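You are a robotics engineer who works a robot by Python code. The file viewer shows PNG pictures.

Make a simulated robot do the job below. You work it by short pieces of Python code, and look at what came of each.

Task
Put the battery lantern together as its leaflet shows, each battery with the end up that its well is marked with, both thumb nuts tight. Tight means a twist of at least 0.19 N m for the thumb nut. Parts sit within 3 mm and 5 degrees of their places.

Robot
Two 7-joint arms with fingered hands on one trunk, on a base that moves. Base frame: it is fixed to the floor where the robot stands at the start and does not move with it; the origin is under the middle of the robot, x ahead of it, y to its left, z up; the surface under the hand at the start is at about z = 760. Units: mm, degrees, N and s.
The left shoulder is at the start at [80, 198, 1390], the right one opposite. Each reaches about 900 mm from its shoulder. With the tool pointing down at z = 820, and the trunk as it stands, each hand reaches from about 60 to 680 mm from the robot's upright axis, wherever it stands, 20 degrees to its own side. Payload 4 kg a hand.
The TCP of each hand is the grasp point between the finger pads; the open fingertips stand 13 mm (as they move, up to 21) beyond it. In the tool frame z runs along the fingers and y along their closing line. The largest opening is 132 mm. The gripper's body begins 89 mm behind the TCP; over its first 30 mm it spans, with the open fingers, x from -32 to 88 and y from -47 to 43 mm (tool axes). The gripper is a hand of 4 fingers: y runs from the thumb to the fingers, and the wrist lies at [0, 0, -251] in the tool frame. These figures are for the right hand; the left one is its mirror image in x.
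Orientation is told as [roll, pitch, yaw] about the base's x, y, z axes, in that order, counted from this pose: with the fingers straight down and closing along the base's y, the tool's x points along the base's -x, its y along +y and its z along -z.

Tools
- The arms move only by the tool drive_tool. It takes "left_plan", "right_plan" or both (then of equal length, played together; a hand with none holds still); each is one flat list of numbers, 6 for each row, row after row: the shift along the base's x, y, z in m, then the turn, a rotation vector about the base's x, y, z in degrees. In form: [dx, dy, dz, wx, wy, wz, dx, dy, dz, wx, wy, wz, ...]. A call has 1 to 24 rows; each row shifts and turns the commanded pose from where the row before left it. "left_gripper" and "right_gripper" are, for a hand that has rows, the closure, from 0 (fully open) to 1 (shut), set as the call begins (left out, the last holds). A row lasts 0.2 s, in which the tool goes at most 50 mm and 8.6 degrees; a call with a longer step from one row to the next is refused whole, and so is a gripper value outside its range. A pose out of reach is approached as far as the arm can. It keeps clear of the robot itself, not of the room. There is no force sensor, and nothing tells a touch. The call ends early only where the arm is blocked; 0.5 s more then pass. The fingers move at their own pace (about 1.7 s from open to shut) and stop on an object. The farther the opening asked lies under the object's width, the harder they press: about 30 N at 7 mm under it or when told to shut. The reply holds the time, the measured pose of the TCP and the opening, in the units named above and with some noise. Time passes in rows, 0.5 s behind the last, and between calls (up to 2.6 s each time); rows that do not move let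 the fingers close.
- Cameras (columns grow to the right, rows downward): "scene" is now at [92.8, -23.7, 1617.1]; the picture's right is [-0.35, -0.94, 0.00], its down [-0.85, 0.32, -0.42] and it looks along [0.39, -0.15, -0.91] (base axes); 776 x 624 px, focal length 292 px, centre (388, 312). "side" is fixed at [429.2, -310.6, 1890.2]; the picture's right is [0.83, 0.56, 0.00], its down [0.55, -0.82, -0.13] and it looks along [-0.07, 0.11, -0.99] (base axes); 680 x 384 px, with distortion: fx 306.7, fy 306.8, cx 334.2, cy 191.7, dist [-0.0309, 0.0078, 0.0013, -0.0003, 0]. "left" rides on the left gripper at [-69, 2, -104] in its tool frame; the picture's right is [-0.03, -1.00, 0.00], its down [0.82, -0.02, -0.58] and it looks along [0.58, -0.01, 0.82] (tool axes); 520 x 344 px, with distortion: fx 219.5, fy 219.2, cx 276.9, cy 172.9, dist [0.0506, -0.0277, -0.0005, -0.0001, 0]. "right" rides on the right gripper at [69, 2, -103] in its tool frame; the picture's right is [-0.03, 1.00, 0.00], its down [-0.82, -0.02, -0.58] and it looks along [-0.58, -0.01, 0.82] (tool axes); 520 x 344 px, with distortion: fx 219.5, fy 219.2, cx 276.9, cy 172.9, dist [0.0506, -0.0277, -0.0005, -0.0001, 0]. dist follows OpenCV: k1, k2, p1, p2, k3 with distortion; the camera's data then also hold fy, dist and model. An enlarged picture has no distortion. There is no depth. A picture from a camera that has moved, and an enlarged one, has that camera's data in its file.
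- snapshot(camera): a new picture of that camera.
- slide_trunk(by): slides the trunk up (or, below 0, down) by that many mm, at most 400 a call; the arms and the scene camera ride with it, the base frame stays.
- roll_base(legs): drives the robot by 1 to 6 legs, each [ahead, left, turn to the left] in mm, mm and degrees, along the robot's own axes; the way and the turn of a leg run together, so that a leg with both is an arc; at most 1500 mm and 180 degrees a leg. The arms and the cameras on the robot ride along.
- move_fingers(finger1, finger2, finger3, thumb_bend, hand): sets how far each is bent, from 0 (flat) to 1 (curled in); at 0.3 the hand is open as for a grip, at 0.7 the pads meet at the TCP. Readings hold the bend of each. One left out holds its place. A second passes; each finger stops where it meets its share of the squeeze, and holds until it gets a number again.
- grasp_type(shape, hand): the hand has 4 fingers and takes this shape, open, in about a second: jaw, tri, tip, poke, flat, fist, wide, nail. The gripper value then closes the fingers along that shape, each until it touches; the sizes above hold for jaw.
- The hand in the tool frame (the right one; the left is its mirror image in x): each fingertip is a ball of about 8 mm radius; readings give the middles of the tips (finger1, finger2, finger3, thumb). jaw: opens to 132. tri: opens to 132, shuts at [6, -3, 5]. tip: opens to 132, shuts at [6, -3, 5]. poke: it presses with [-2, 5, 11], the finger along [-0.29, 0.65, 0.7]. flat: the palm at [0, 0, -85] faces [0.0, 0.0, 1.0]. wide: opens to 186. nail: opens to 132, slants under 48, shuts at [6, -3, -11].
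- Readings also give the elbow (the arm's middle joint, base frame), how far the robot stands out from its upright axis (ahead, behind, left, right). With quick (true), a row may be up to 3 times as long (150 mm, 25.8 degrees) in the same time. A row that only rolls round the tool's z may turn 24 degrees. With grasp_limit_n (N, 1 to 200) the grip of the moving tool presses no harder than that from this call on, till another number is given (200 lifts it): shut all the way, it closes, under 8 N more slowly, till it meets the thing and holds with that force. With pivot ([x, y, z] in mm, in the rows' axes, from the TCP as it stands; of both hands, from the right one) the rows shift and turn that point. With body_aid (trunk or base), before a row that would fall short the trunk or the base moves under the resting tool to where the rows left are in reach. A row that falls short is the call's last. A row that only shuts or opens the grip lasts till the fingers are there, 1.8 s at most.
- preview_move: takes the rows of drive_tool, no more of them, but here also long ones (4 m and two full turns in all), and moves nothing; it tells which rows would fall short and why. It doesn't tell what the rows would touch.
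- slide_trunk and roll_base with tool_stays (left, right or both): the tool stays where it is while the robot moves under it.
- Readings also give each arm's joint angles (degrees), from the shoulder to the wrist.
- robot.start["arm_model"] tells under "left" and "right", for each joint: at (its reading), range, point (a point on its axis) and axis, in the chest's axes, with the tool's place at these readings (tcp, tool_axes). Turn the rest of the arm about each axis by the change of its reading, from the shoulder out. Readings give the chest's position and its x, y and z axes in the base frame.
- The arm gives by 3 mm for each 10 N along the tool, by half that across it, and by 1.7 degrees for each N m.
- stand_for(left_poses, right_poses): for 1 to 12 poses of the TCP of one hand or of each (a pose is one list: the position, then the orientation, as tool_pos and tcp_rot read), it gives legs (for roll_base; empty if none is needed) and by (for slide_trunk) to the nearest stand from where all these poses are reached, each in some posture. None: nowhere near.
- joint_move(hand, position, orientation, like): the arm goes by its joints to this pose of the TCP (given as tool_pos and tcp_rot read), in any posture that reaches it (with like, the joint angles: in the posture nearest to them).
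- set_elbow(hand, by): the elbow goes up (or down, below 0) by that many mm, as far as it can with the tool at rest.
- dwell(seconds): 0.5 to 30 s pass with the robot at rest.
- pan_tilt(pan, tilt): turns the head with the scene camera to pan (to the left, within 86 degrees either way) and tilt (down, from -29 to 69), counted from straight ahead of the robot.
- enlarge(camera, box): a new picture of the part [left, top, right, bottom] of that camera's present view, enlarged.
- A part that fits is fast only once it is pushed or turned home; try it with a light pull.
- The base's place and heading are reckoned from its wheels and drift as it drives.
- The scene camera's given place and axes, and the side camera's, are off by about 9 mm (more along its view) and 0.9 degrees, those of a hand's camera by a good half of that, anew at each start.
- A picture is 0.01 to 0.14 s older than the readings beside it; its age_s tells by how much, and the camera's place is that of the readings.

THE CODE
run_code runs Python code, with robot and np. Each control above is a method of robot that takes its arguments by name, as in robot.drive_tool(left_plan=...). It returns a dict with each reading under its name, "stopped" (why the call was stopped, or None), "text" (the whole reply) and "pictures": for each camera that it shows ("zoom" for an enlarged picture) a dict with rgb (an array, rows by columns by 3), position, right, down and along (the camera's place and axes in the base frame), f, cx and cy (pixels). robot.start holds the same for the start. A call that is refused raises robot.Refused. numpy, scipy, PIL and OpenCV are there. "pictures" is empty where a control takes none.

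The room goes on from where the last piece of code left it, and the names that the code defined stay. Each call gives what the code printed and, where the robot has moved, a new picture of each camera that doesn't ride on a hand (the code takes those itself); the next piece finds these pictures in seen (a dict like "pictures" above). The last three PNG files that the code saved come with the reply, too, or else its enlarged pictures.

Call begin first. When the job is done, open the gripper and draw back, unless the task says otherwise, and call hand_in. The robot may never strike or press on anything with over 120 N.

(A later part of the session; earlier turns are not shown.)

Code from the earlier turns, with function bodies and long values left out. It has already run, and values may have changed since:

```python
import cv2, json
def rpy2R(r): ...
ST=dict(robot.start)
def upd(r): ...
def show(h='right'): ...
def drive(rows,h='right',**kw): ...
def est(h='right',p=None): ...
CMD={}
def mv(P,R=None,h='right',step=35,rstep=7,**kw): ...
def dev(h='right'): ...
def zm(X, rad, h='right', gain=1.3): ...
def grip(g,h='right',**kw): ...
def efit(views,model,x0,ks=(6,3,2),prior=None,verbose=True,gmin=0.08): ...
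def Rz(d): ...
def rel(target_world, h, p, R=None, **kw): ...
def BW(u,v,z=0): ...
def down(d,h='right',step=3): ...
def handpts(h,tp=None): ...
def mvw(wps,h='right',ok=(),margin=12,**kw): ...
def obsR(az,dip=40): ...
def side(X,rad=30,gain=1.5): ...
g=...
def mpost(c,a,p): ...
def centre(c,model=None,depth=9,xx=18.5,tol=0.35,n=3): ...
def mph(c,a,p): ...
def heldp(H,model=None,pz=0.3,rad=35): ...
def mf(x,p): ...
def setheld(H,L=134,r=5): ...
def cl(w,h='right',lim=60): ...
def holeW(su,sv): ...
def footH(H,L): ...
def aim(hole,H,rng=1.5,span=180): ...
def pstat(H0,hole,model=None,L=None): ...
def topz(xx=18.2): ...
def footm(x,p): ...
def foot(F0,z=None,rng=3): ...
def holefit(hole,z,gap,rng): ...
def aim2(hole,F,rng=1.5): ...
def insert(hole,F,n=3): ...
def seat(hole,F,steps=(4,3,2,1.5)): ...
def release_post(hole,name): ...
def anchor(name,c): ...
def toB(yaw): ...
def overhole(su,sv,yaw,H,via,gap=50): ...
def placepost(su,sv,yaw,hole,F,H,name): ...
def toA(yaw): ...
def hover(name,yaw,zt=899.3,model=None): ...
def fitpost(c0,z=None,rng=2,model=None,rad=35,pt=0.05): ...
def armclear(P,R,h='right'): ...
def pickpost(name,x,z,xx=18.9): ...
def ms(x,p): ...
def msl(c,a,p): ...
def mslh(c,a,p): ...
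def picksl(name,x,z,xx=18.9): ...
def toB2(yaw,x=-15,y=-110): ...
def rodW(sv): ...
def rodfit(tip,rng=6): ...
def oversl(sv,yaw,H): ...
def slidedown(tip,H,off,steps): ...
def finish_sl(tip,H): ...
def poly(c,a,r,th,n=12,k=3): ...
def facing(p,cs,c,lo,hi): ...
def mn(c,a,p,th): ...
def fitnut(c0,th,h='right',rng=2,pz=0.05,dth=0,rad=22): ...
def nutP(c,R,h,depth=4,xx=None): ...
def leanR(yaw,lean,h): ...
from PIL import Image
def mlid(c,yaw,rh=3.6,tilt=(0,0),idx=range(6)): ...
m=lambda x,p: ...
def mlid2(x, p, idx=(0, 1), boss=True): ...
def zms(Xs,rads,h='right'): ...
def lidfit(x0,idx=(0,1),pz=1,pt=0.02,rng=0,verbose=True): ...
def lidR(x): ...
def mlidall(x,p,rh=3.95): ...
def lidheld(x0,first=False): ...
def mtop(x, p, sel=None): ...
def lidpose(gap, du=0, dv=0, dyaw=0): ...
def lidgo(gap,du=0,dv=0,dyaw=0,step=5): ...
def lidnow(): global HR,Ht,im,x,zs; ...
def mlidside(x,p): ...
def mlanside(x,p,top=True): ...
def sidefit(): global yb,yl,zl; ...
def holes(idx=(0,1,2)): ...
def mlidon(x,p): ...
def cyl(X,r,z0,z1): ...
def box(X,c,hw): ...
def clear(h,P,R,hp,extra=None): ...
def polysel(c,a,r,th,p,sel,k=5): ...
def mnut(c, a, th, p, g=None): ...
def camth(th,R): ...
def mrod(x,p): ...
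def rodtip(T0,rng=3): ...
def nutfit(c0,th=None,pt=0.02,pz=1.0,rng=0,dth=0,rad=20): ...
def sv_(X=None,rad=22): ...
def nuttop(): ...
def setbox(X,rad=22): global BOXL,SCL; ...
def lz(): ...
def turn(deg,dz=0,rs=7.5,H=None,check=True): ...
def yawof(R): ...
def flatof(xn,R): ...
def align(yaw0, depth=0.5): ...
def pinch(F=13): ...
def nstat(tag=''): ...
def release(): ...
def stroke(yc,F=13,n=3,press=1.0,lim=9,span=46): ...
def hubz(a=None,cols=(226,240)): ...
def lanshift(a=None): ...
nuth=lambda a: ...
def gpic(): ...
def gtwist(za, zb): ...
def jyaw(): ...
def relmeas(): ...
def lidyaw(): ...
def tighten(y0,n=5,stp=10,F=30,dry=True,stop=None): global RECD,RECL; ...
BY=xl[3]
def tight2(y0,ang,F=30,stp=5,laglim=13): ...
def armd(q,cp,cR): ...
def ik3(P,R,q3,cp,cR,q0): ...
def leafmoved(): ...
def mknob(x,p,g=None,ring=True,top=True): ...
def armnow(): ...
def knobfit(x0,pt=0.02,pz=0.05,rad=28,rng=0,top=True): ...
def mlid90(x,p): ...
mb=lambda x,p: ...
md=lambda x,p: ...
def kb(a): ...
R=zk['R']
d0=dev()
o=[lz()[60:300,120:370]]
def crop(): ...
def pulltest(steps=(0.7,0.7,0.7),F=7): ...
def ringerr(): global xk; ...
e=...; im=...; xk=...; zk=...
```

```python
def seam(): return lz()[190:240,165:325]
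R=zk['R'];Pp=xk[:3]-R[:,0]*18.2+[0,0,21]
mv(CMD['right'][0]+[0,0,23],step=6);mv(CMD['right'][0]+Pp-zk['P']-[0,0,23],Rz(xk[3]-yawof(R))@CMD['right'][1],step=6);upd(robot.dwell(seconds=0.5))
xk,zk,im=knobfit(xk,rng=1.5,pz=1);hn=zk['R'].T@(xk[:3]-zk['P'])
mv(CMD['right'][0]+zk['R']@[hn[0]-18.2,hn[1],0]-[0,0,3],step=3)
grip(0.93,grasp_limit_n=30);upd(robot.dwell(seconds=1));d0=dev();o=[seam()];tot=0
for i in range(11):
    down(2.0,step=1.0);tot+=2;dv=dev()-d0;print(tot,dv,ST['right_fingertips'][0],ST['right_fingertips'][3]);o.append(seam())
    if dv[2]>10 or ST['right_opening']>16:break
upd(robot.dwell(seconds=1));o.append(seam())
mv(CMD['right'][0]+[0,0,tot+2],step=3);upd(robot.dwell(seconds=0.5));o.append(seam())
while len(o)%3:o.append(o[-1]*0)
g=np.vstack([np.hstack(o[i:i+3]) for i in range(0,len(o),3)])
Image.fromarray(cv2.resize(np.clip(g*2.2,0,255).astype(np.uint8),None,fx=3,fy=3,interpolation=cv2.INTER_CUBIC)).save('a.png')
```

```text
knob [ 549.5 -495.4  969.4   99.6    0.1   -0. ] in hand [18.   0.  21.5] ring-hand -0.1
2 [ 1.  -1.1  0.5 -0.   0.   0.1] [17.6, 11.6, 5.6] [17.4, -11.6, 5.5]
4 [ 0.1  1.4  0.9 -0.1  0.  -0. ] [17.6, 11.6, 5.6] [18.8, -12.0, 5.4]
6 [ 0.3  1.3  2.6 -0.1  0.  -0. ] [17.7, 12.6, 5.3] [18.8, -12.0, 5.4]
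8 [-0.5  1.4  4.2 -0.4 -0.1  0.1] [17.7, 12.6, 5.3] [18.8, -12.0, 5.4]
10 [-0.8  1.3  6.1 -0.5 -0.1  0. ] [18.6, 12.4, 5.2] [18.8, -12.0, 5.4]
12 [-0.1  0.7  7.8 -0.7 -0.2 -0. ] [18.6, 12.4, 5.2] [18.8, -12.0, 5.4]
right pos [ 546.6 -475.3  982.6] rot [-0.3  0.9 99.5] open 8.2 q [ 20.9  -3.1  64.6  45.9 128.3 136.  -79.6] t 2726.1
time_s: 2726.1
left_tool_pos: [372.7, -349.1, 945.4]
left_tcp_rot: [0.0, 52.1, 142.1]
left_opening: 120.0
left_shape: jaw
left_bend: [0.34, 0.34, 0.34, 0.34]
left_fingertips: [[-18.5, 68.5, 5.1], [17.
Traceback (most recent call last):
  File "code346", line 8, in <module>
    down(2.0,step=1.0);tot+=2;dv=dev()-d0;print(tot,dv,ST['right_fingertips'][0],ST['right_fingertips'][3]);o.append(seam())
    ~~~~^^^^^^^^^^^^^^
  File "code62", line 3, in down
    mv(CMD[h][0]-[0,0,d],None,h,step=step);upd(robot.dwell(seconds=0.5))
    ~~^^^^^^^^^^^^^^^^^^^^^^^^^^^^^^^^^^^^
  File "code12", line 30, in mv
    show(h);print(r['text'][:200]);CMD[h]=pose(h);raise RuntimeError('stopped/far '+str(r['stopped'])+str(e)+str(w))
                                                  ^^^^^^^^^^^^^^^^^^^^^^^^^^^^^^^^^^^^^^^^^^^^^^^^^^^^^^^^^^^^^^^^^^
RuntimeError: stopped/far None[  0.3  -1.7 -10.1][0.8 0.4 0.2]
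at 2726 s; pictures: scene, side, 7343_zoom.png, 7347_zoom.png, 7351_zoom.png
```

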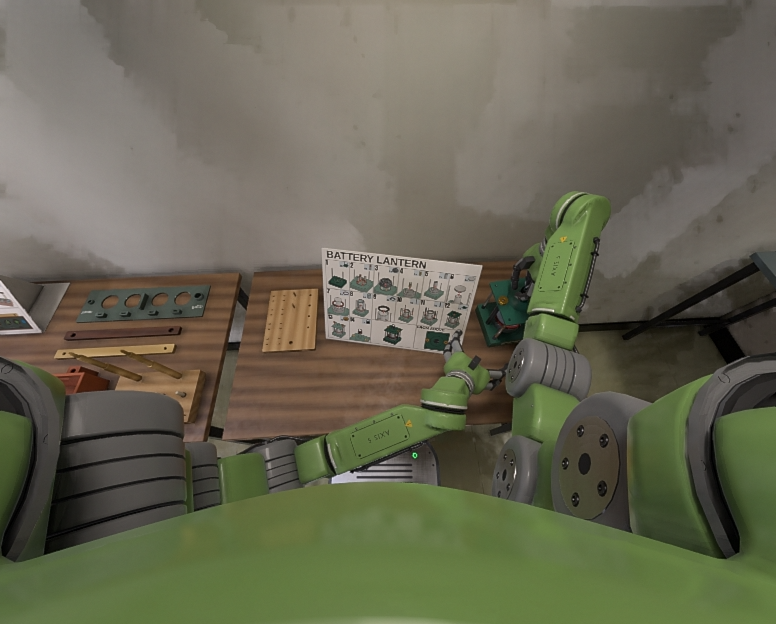

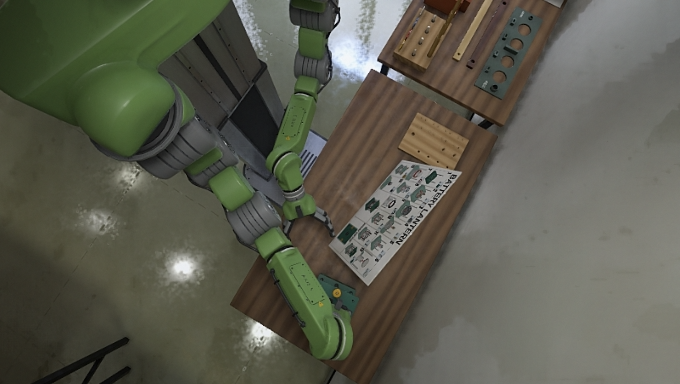

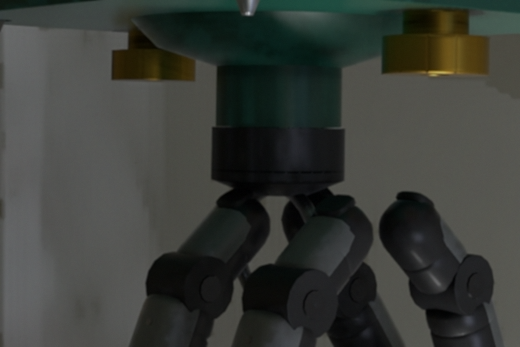

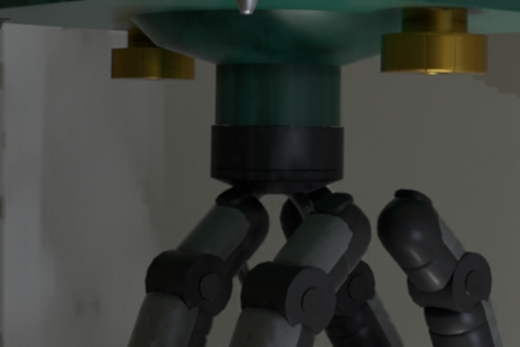

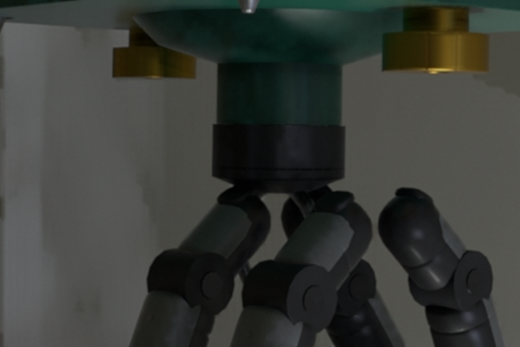

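```python
o.append(seam())
drive([[0,0,0.003,0,0,0]]*6);upd(robot.dwell(seconds=0.7));CMD['right']=est();o.append(seam());show()
while len(o)%3:o.append(o[-1]*0)
g=np.vstack([np.hstack(o[i:i+3]) for i in range(0,len(o),3)])
Image.fromarray(cv2.resize(np.clip(g*2.2,0,255).astype(np.uint8),None,fx=3,fy=3,interpolation=cv2.INTER_CUBIC)).save('a.png')
```

```text
right pos [ 546.8 -476.9  989.5] rot [-0.1  0.  99.6] open 8.0 q [ 21.3  -3.2  66.5  44.9 127.4 138.2 -81.5] t 2728.4
at 2728 s; pictures: scene, side, a.png
```

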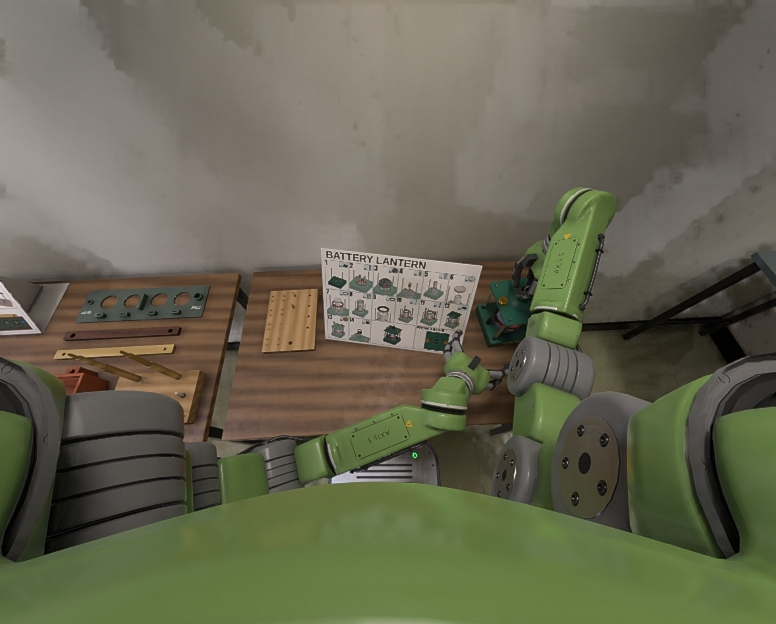

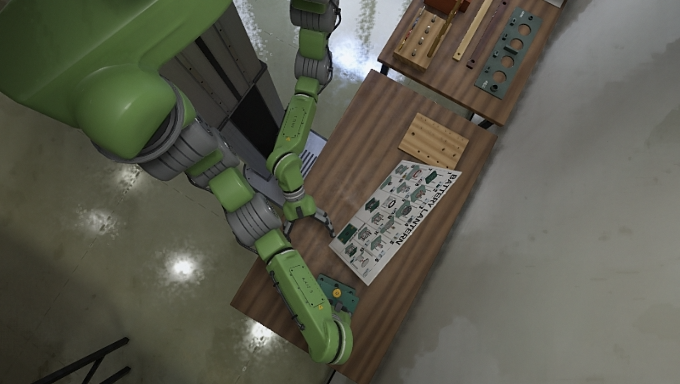

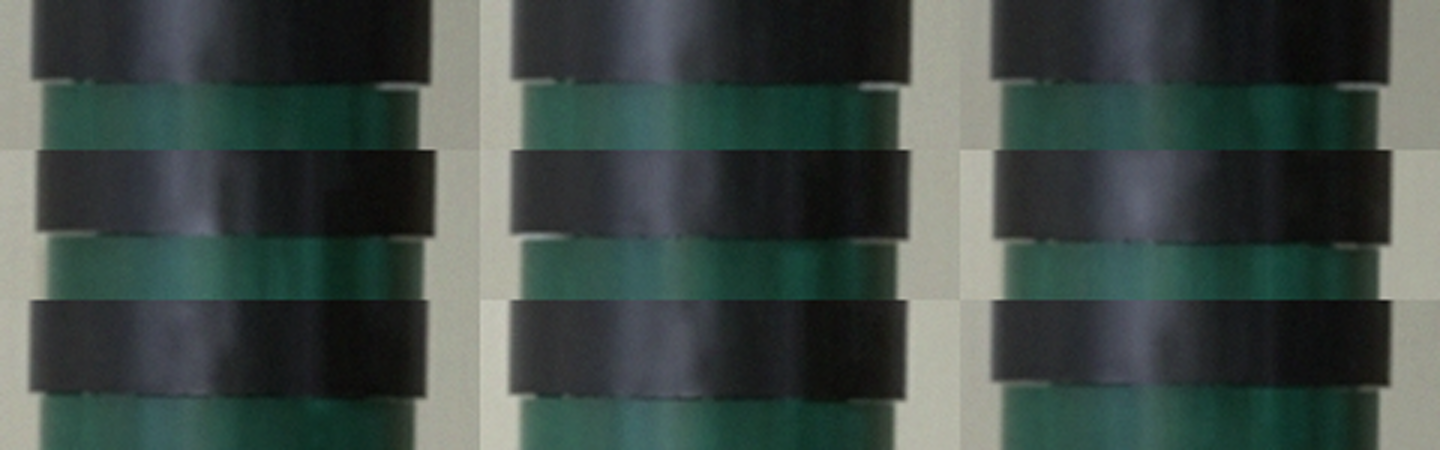

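```python
grip(0.6);upd(robot.dwell(seconds=0.5))
mv(CMD['right'][0]+[0,0,12],step=6);mv(CMD['right'][0]+CMD['right'][1][:,0]*14+[0,0,8],step=6);upd(robot.dwell(seconds=0.5))
e,zk,im=ringerr()
mv(CMD['right'][0]+[0,0,15],step=6)
w=[((530,-600,1025),rpy2R([0,0,70])),((450,-680,1000),rpy2R([0,0,20]))];cl(w);mvw(w,step=20);upd(robot.dwell(seconds=0.7));show()
b=side(BW(0,0,85),135);Image.fromarray(cv2.resize(b,(1040,688))).save('a.png')
Image.fromarray(np.hstack([cv2.resize(np.clip(seam()*2.2,0,255).astype(np.uint8),(640,200),interpolation=cv2.INTER_CUBIC)])).save('b.png')
z=robot.enlarge(camera='side',box=[270,272,390,340])['pictures']['zoom'];Image.fromarray(z['rgb']).save('c.png')
```

```text
knob [ 548.8 -496.   969.3   99.5    0.1   -0. ] in hand [ 4.9  0.3 41.1] ring-hand -0.1
ring off the nut line -1.8 lid [ 548.7 -494.8  923.6   11.3]
every row is in reach {'boss': 50}
right pos [ 449.5 -678.  1001.3] rot [-0.2  0.  20.1] open 52.5 q [ 48.4   8.3  52.2  51.  122.6 144.5 -33.8] t 2736.9
at 2737 s; pictures: scene, side, a.png, b.png, c.png
```

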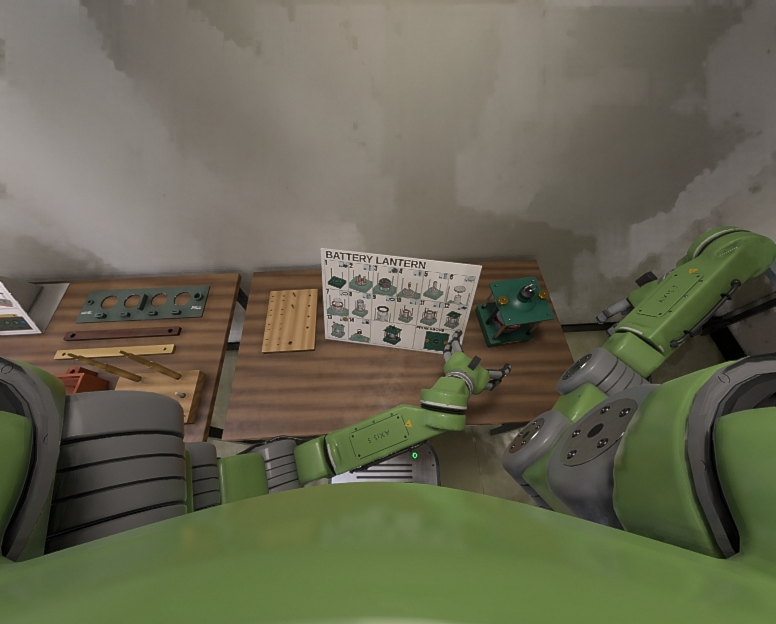

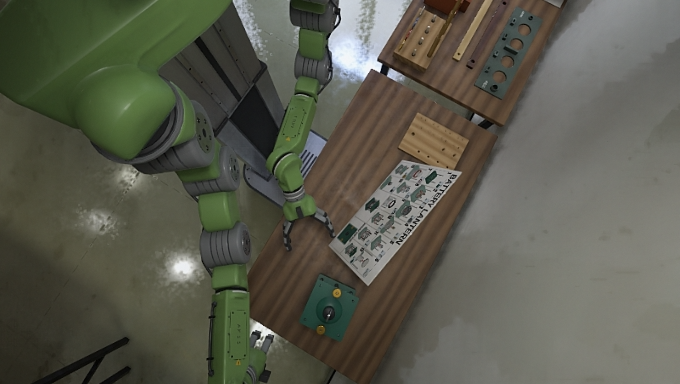

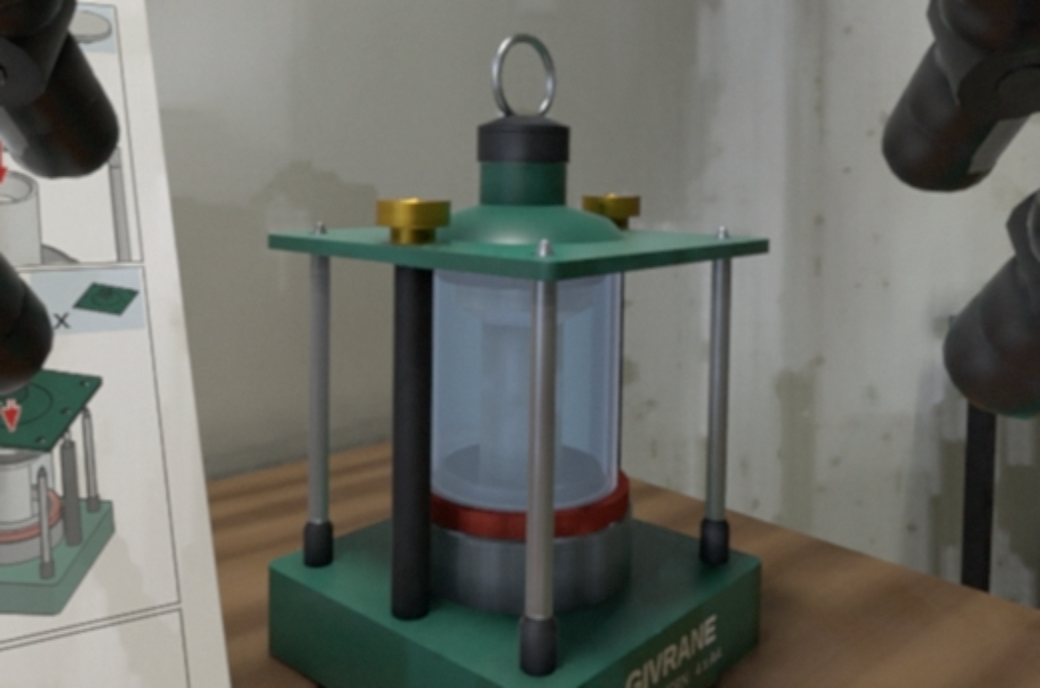

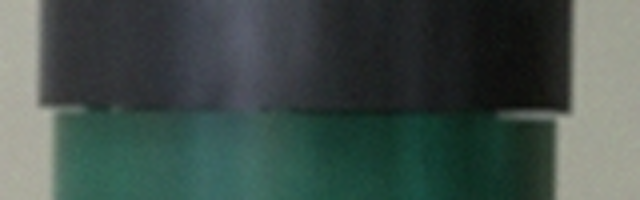

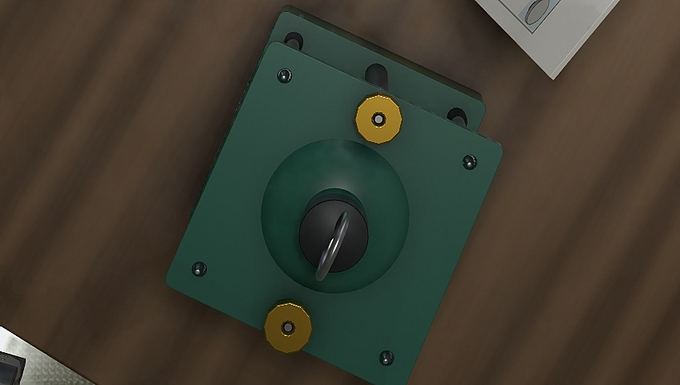

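```python
w=[((385,-365,875),obsR(-36,36))];cl(w,'left');mvw(w,'left',step=15);upd(robot.dwell(seconds=0.7))
b1=side(BW(0,0,95),42,1.7);b2=side(BW(0,0,28),50,1.7)
Image.fromarray(cv2.resize(np.hstack([b1[:344],b2[:344]]),(1560,516))).save('a.png')
grip(0.6,'left')
w=[((355,-280,890),leanR(135,30,'left')),((350,-170,875),leanR(150,15,'left')),((352,-60,870),leanR(168,15,'left'))];cl(w,'left');mvw(w,'left',step=22)
grip(0.0,'left');grip(0.0);upd(robot.dwell(seconds=1.5));show();show('left')
for h in('left','right'):print(h,{k:round(v) for k,v in clear(h,*est(h),handpts(h)).items() if v<130})
z=robot.enlarge(camera='scene',box=[250,235,590,400])['pictures']['zoom'];Image.fromarray(z['rgb']).save('b.png')
```

```text
every row is in reach {'leaflet': 50}
every row is in reach {}
right pos [ 449.7 -678.4 1001.1] rot [-0.1  0.1 20.1] open 132.1 q [ 48.4   8.2  54.   48.9 122.9 144.1 -33.5] t 2749.1
left pos [349.7 -59.7 869.7] rot [ -0.2  15.2 168. ] open 131.4 q [ -33.8  -40.2   35.4  105.5   27.5 -104.4  -37.7] t 2749.1
left {'leaflet': 122, 'table': 89}
right {'lp_nr': 92, 'nutA': 125, 'lan': 128, 'lid': 85, 'dome': 128}
at 2749 s; pictures: scene, side, a.png, b.png
```

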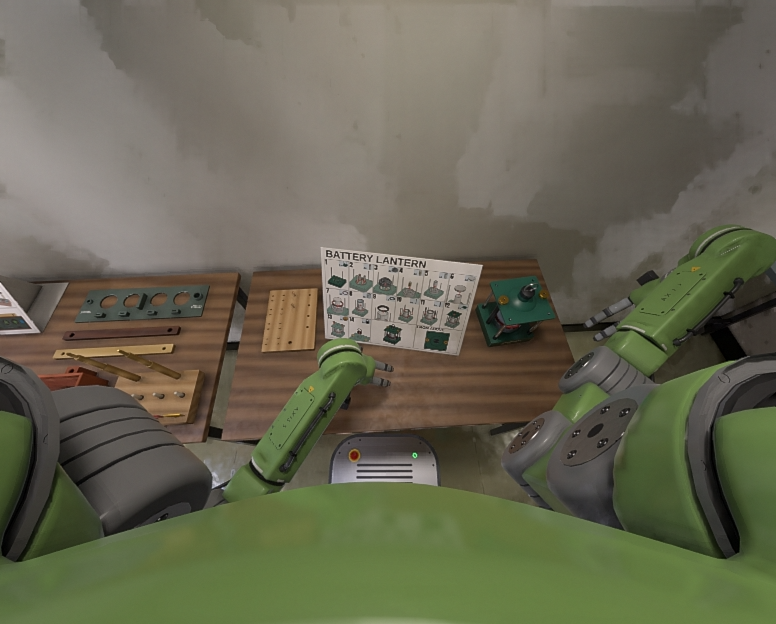

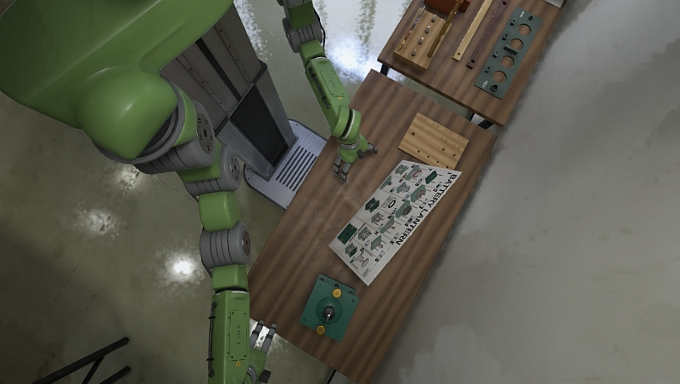

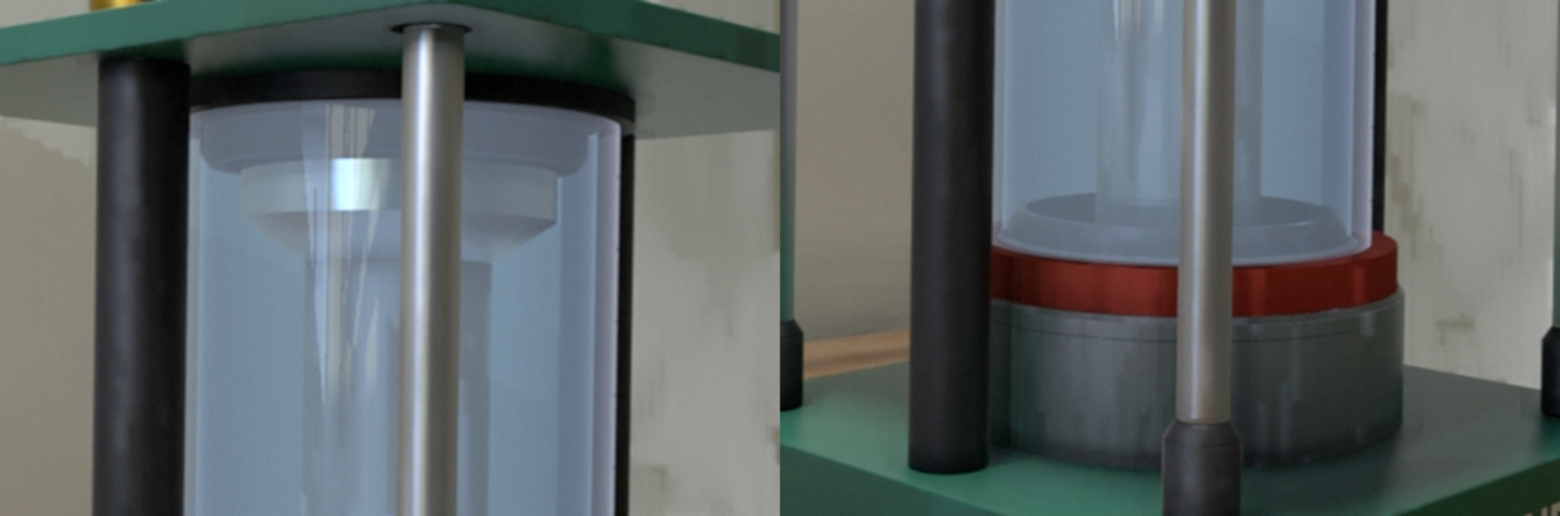

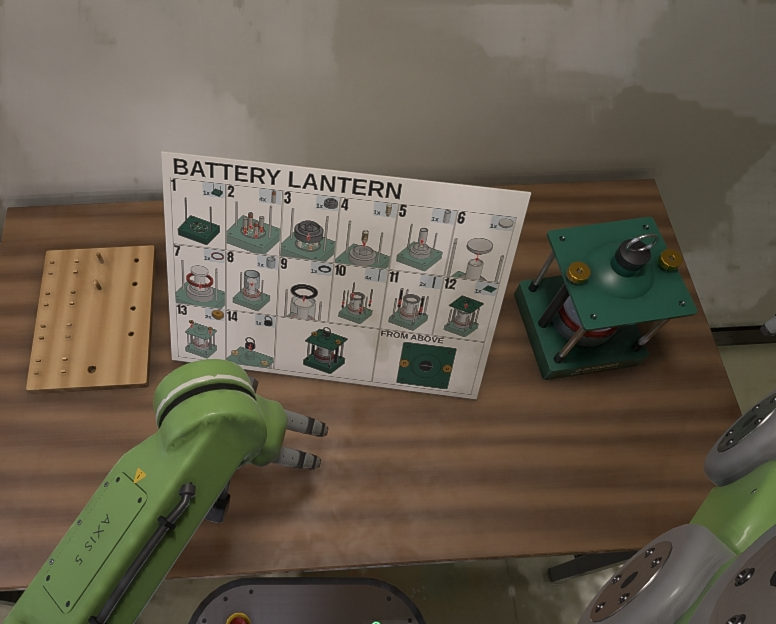

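Request:
hand_in()

```text
Handed in.
```

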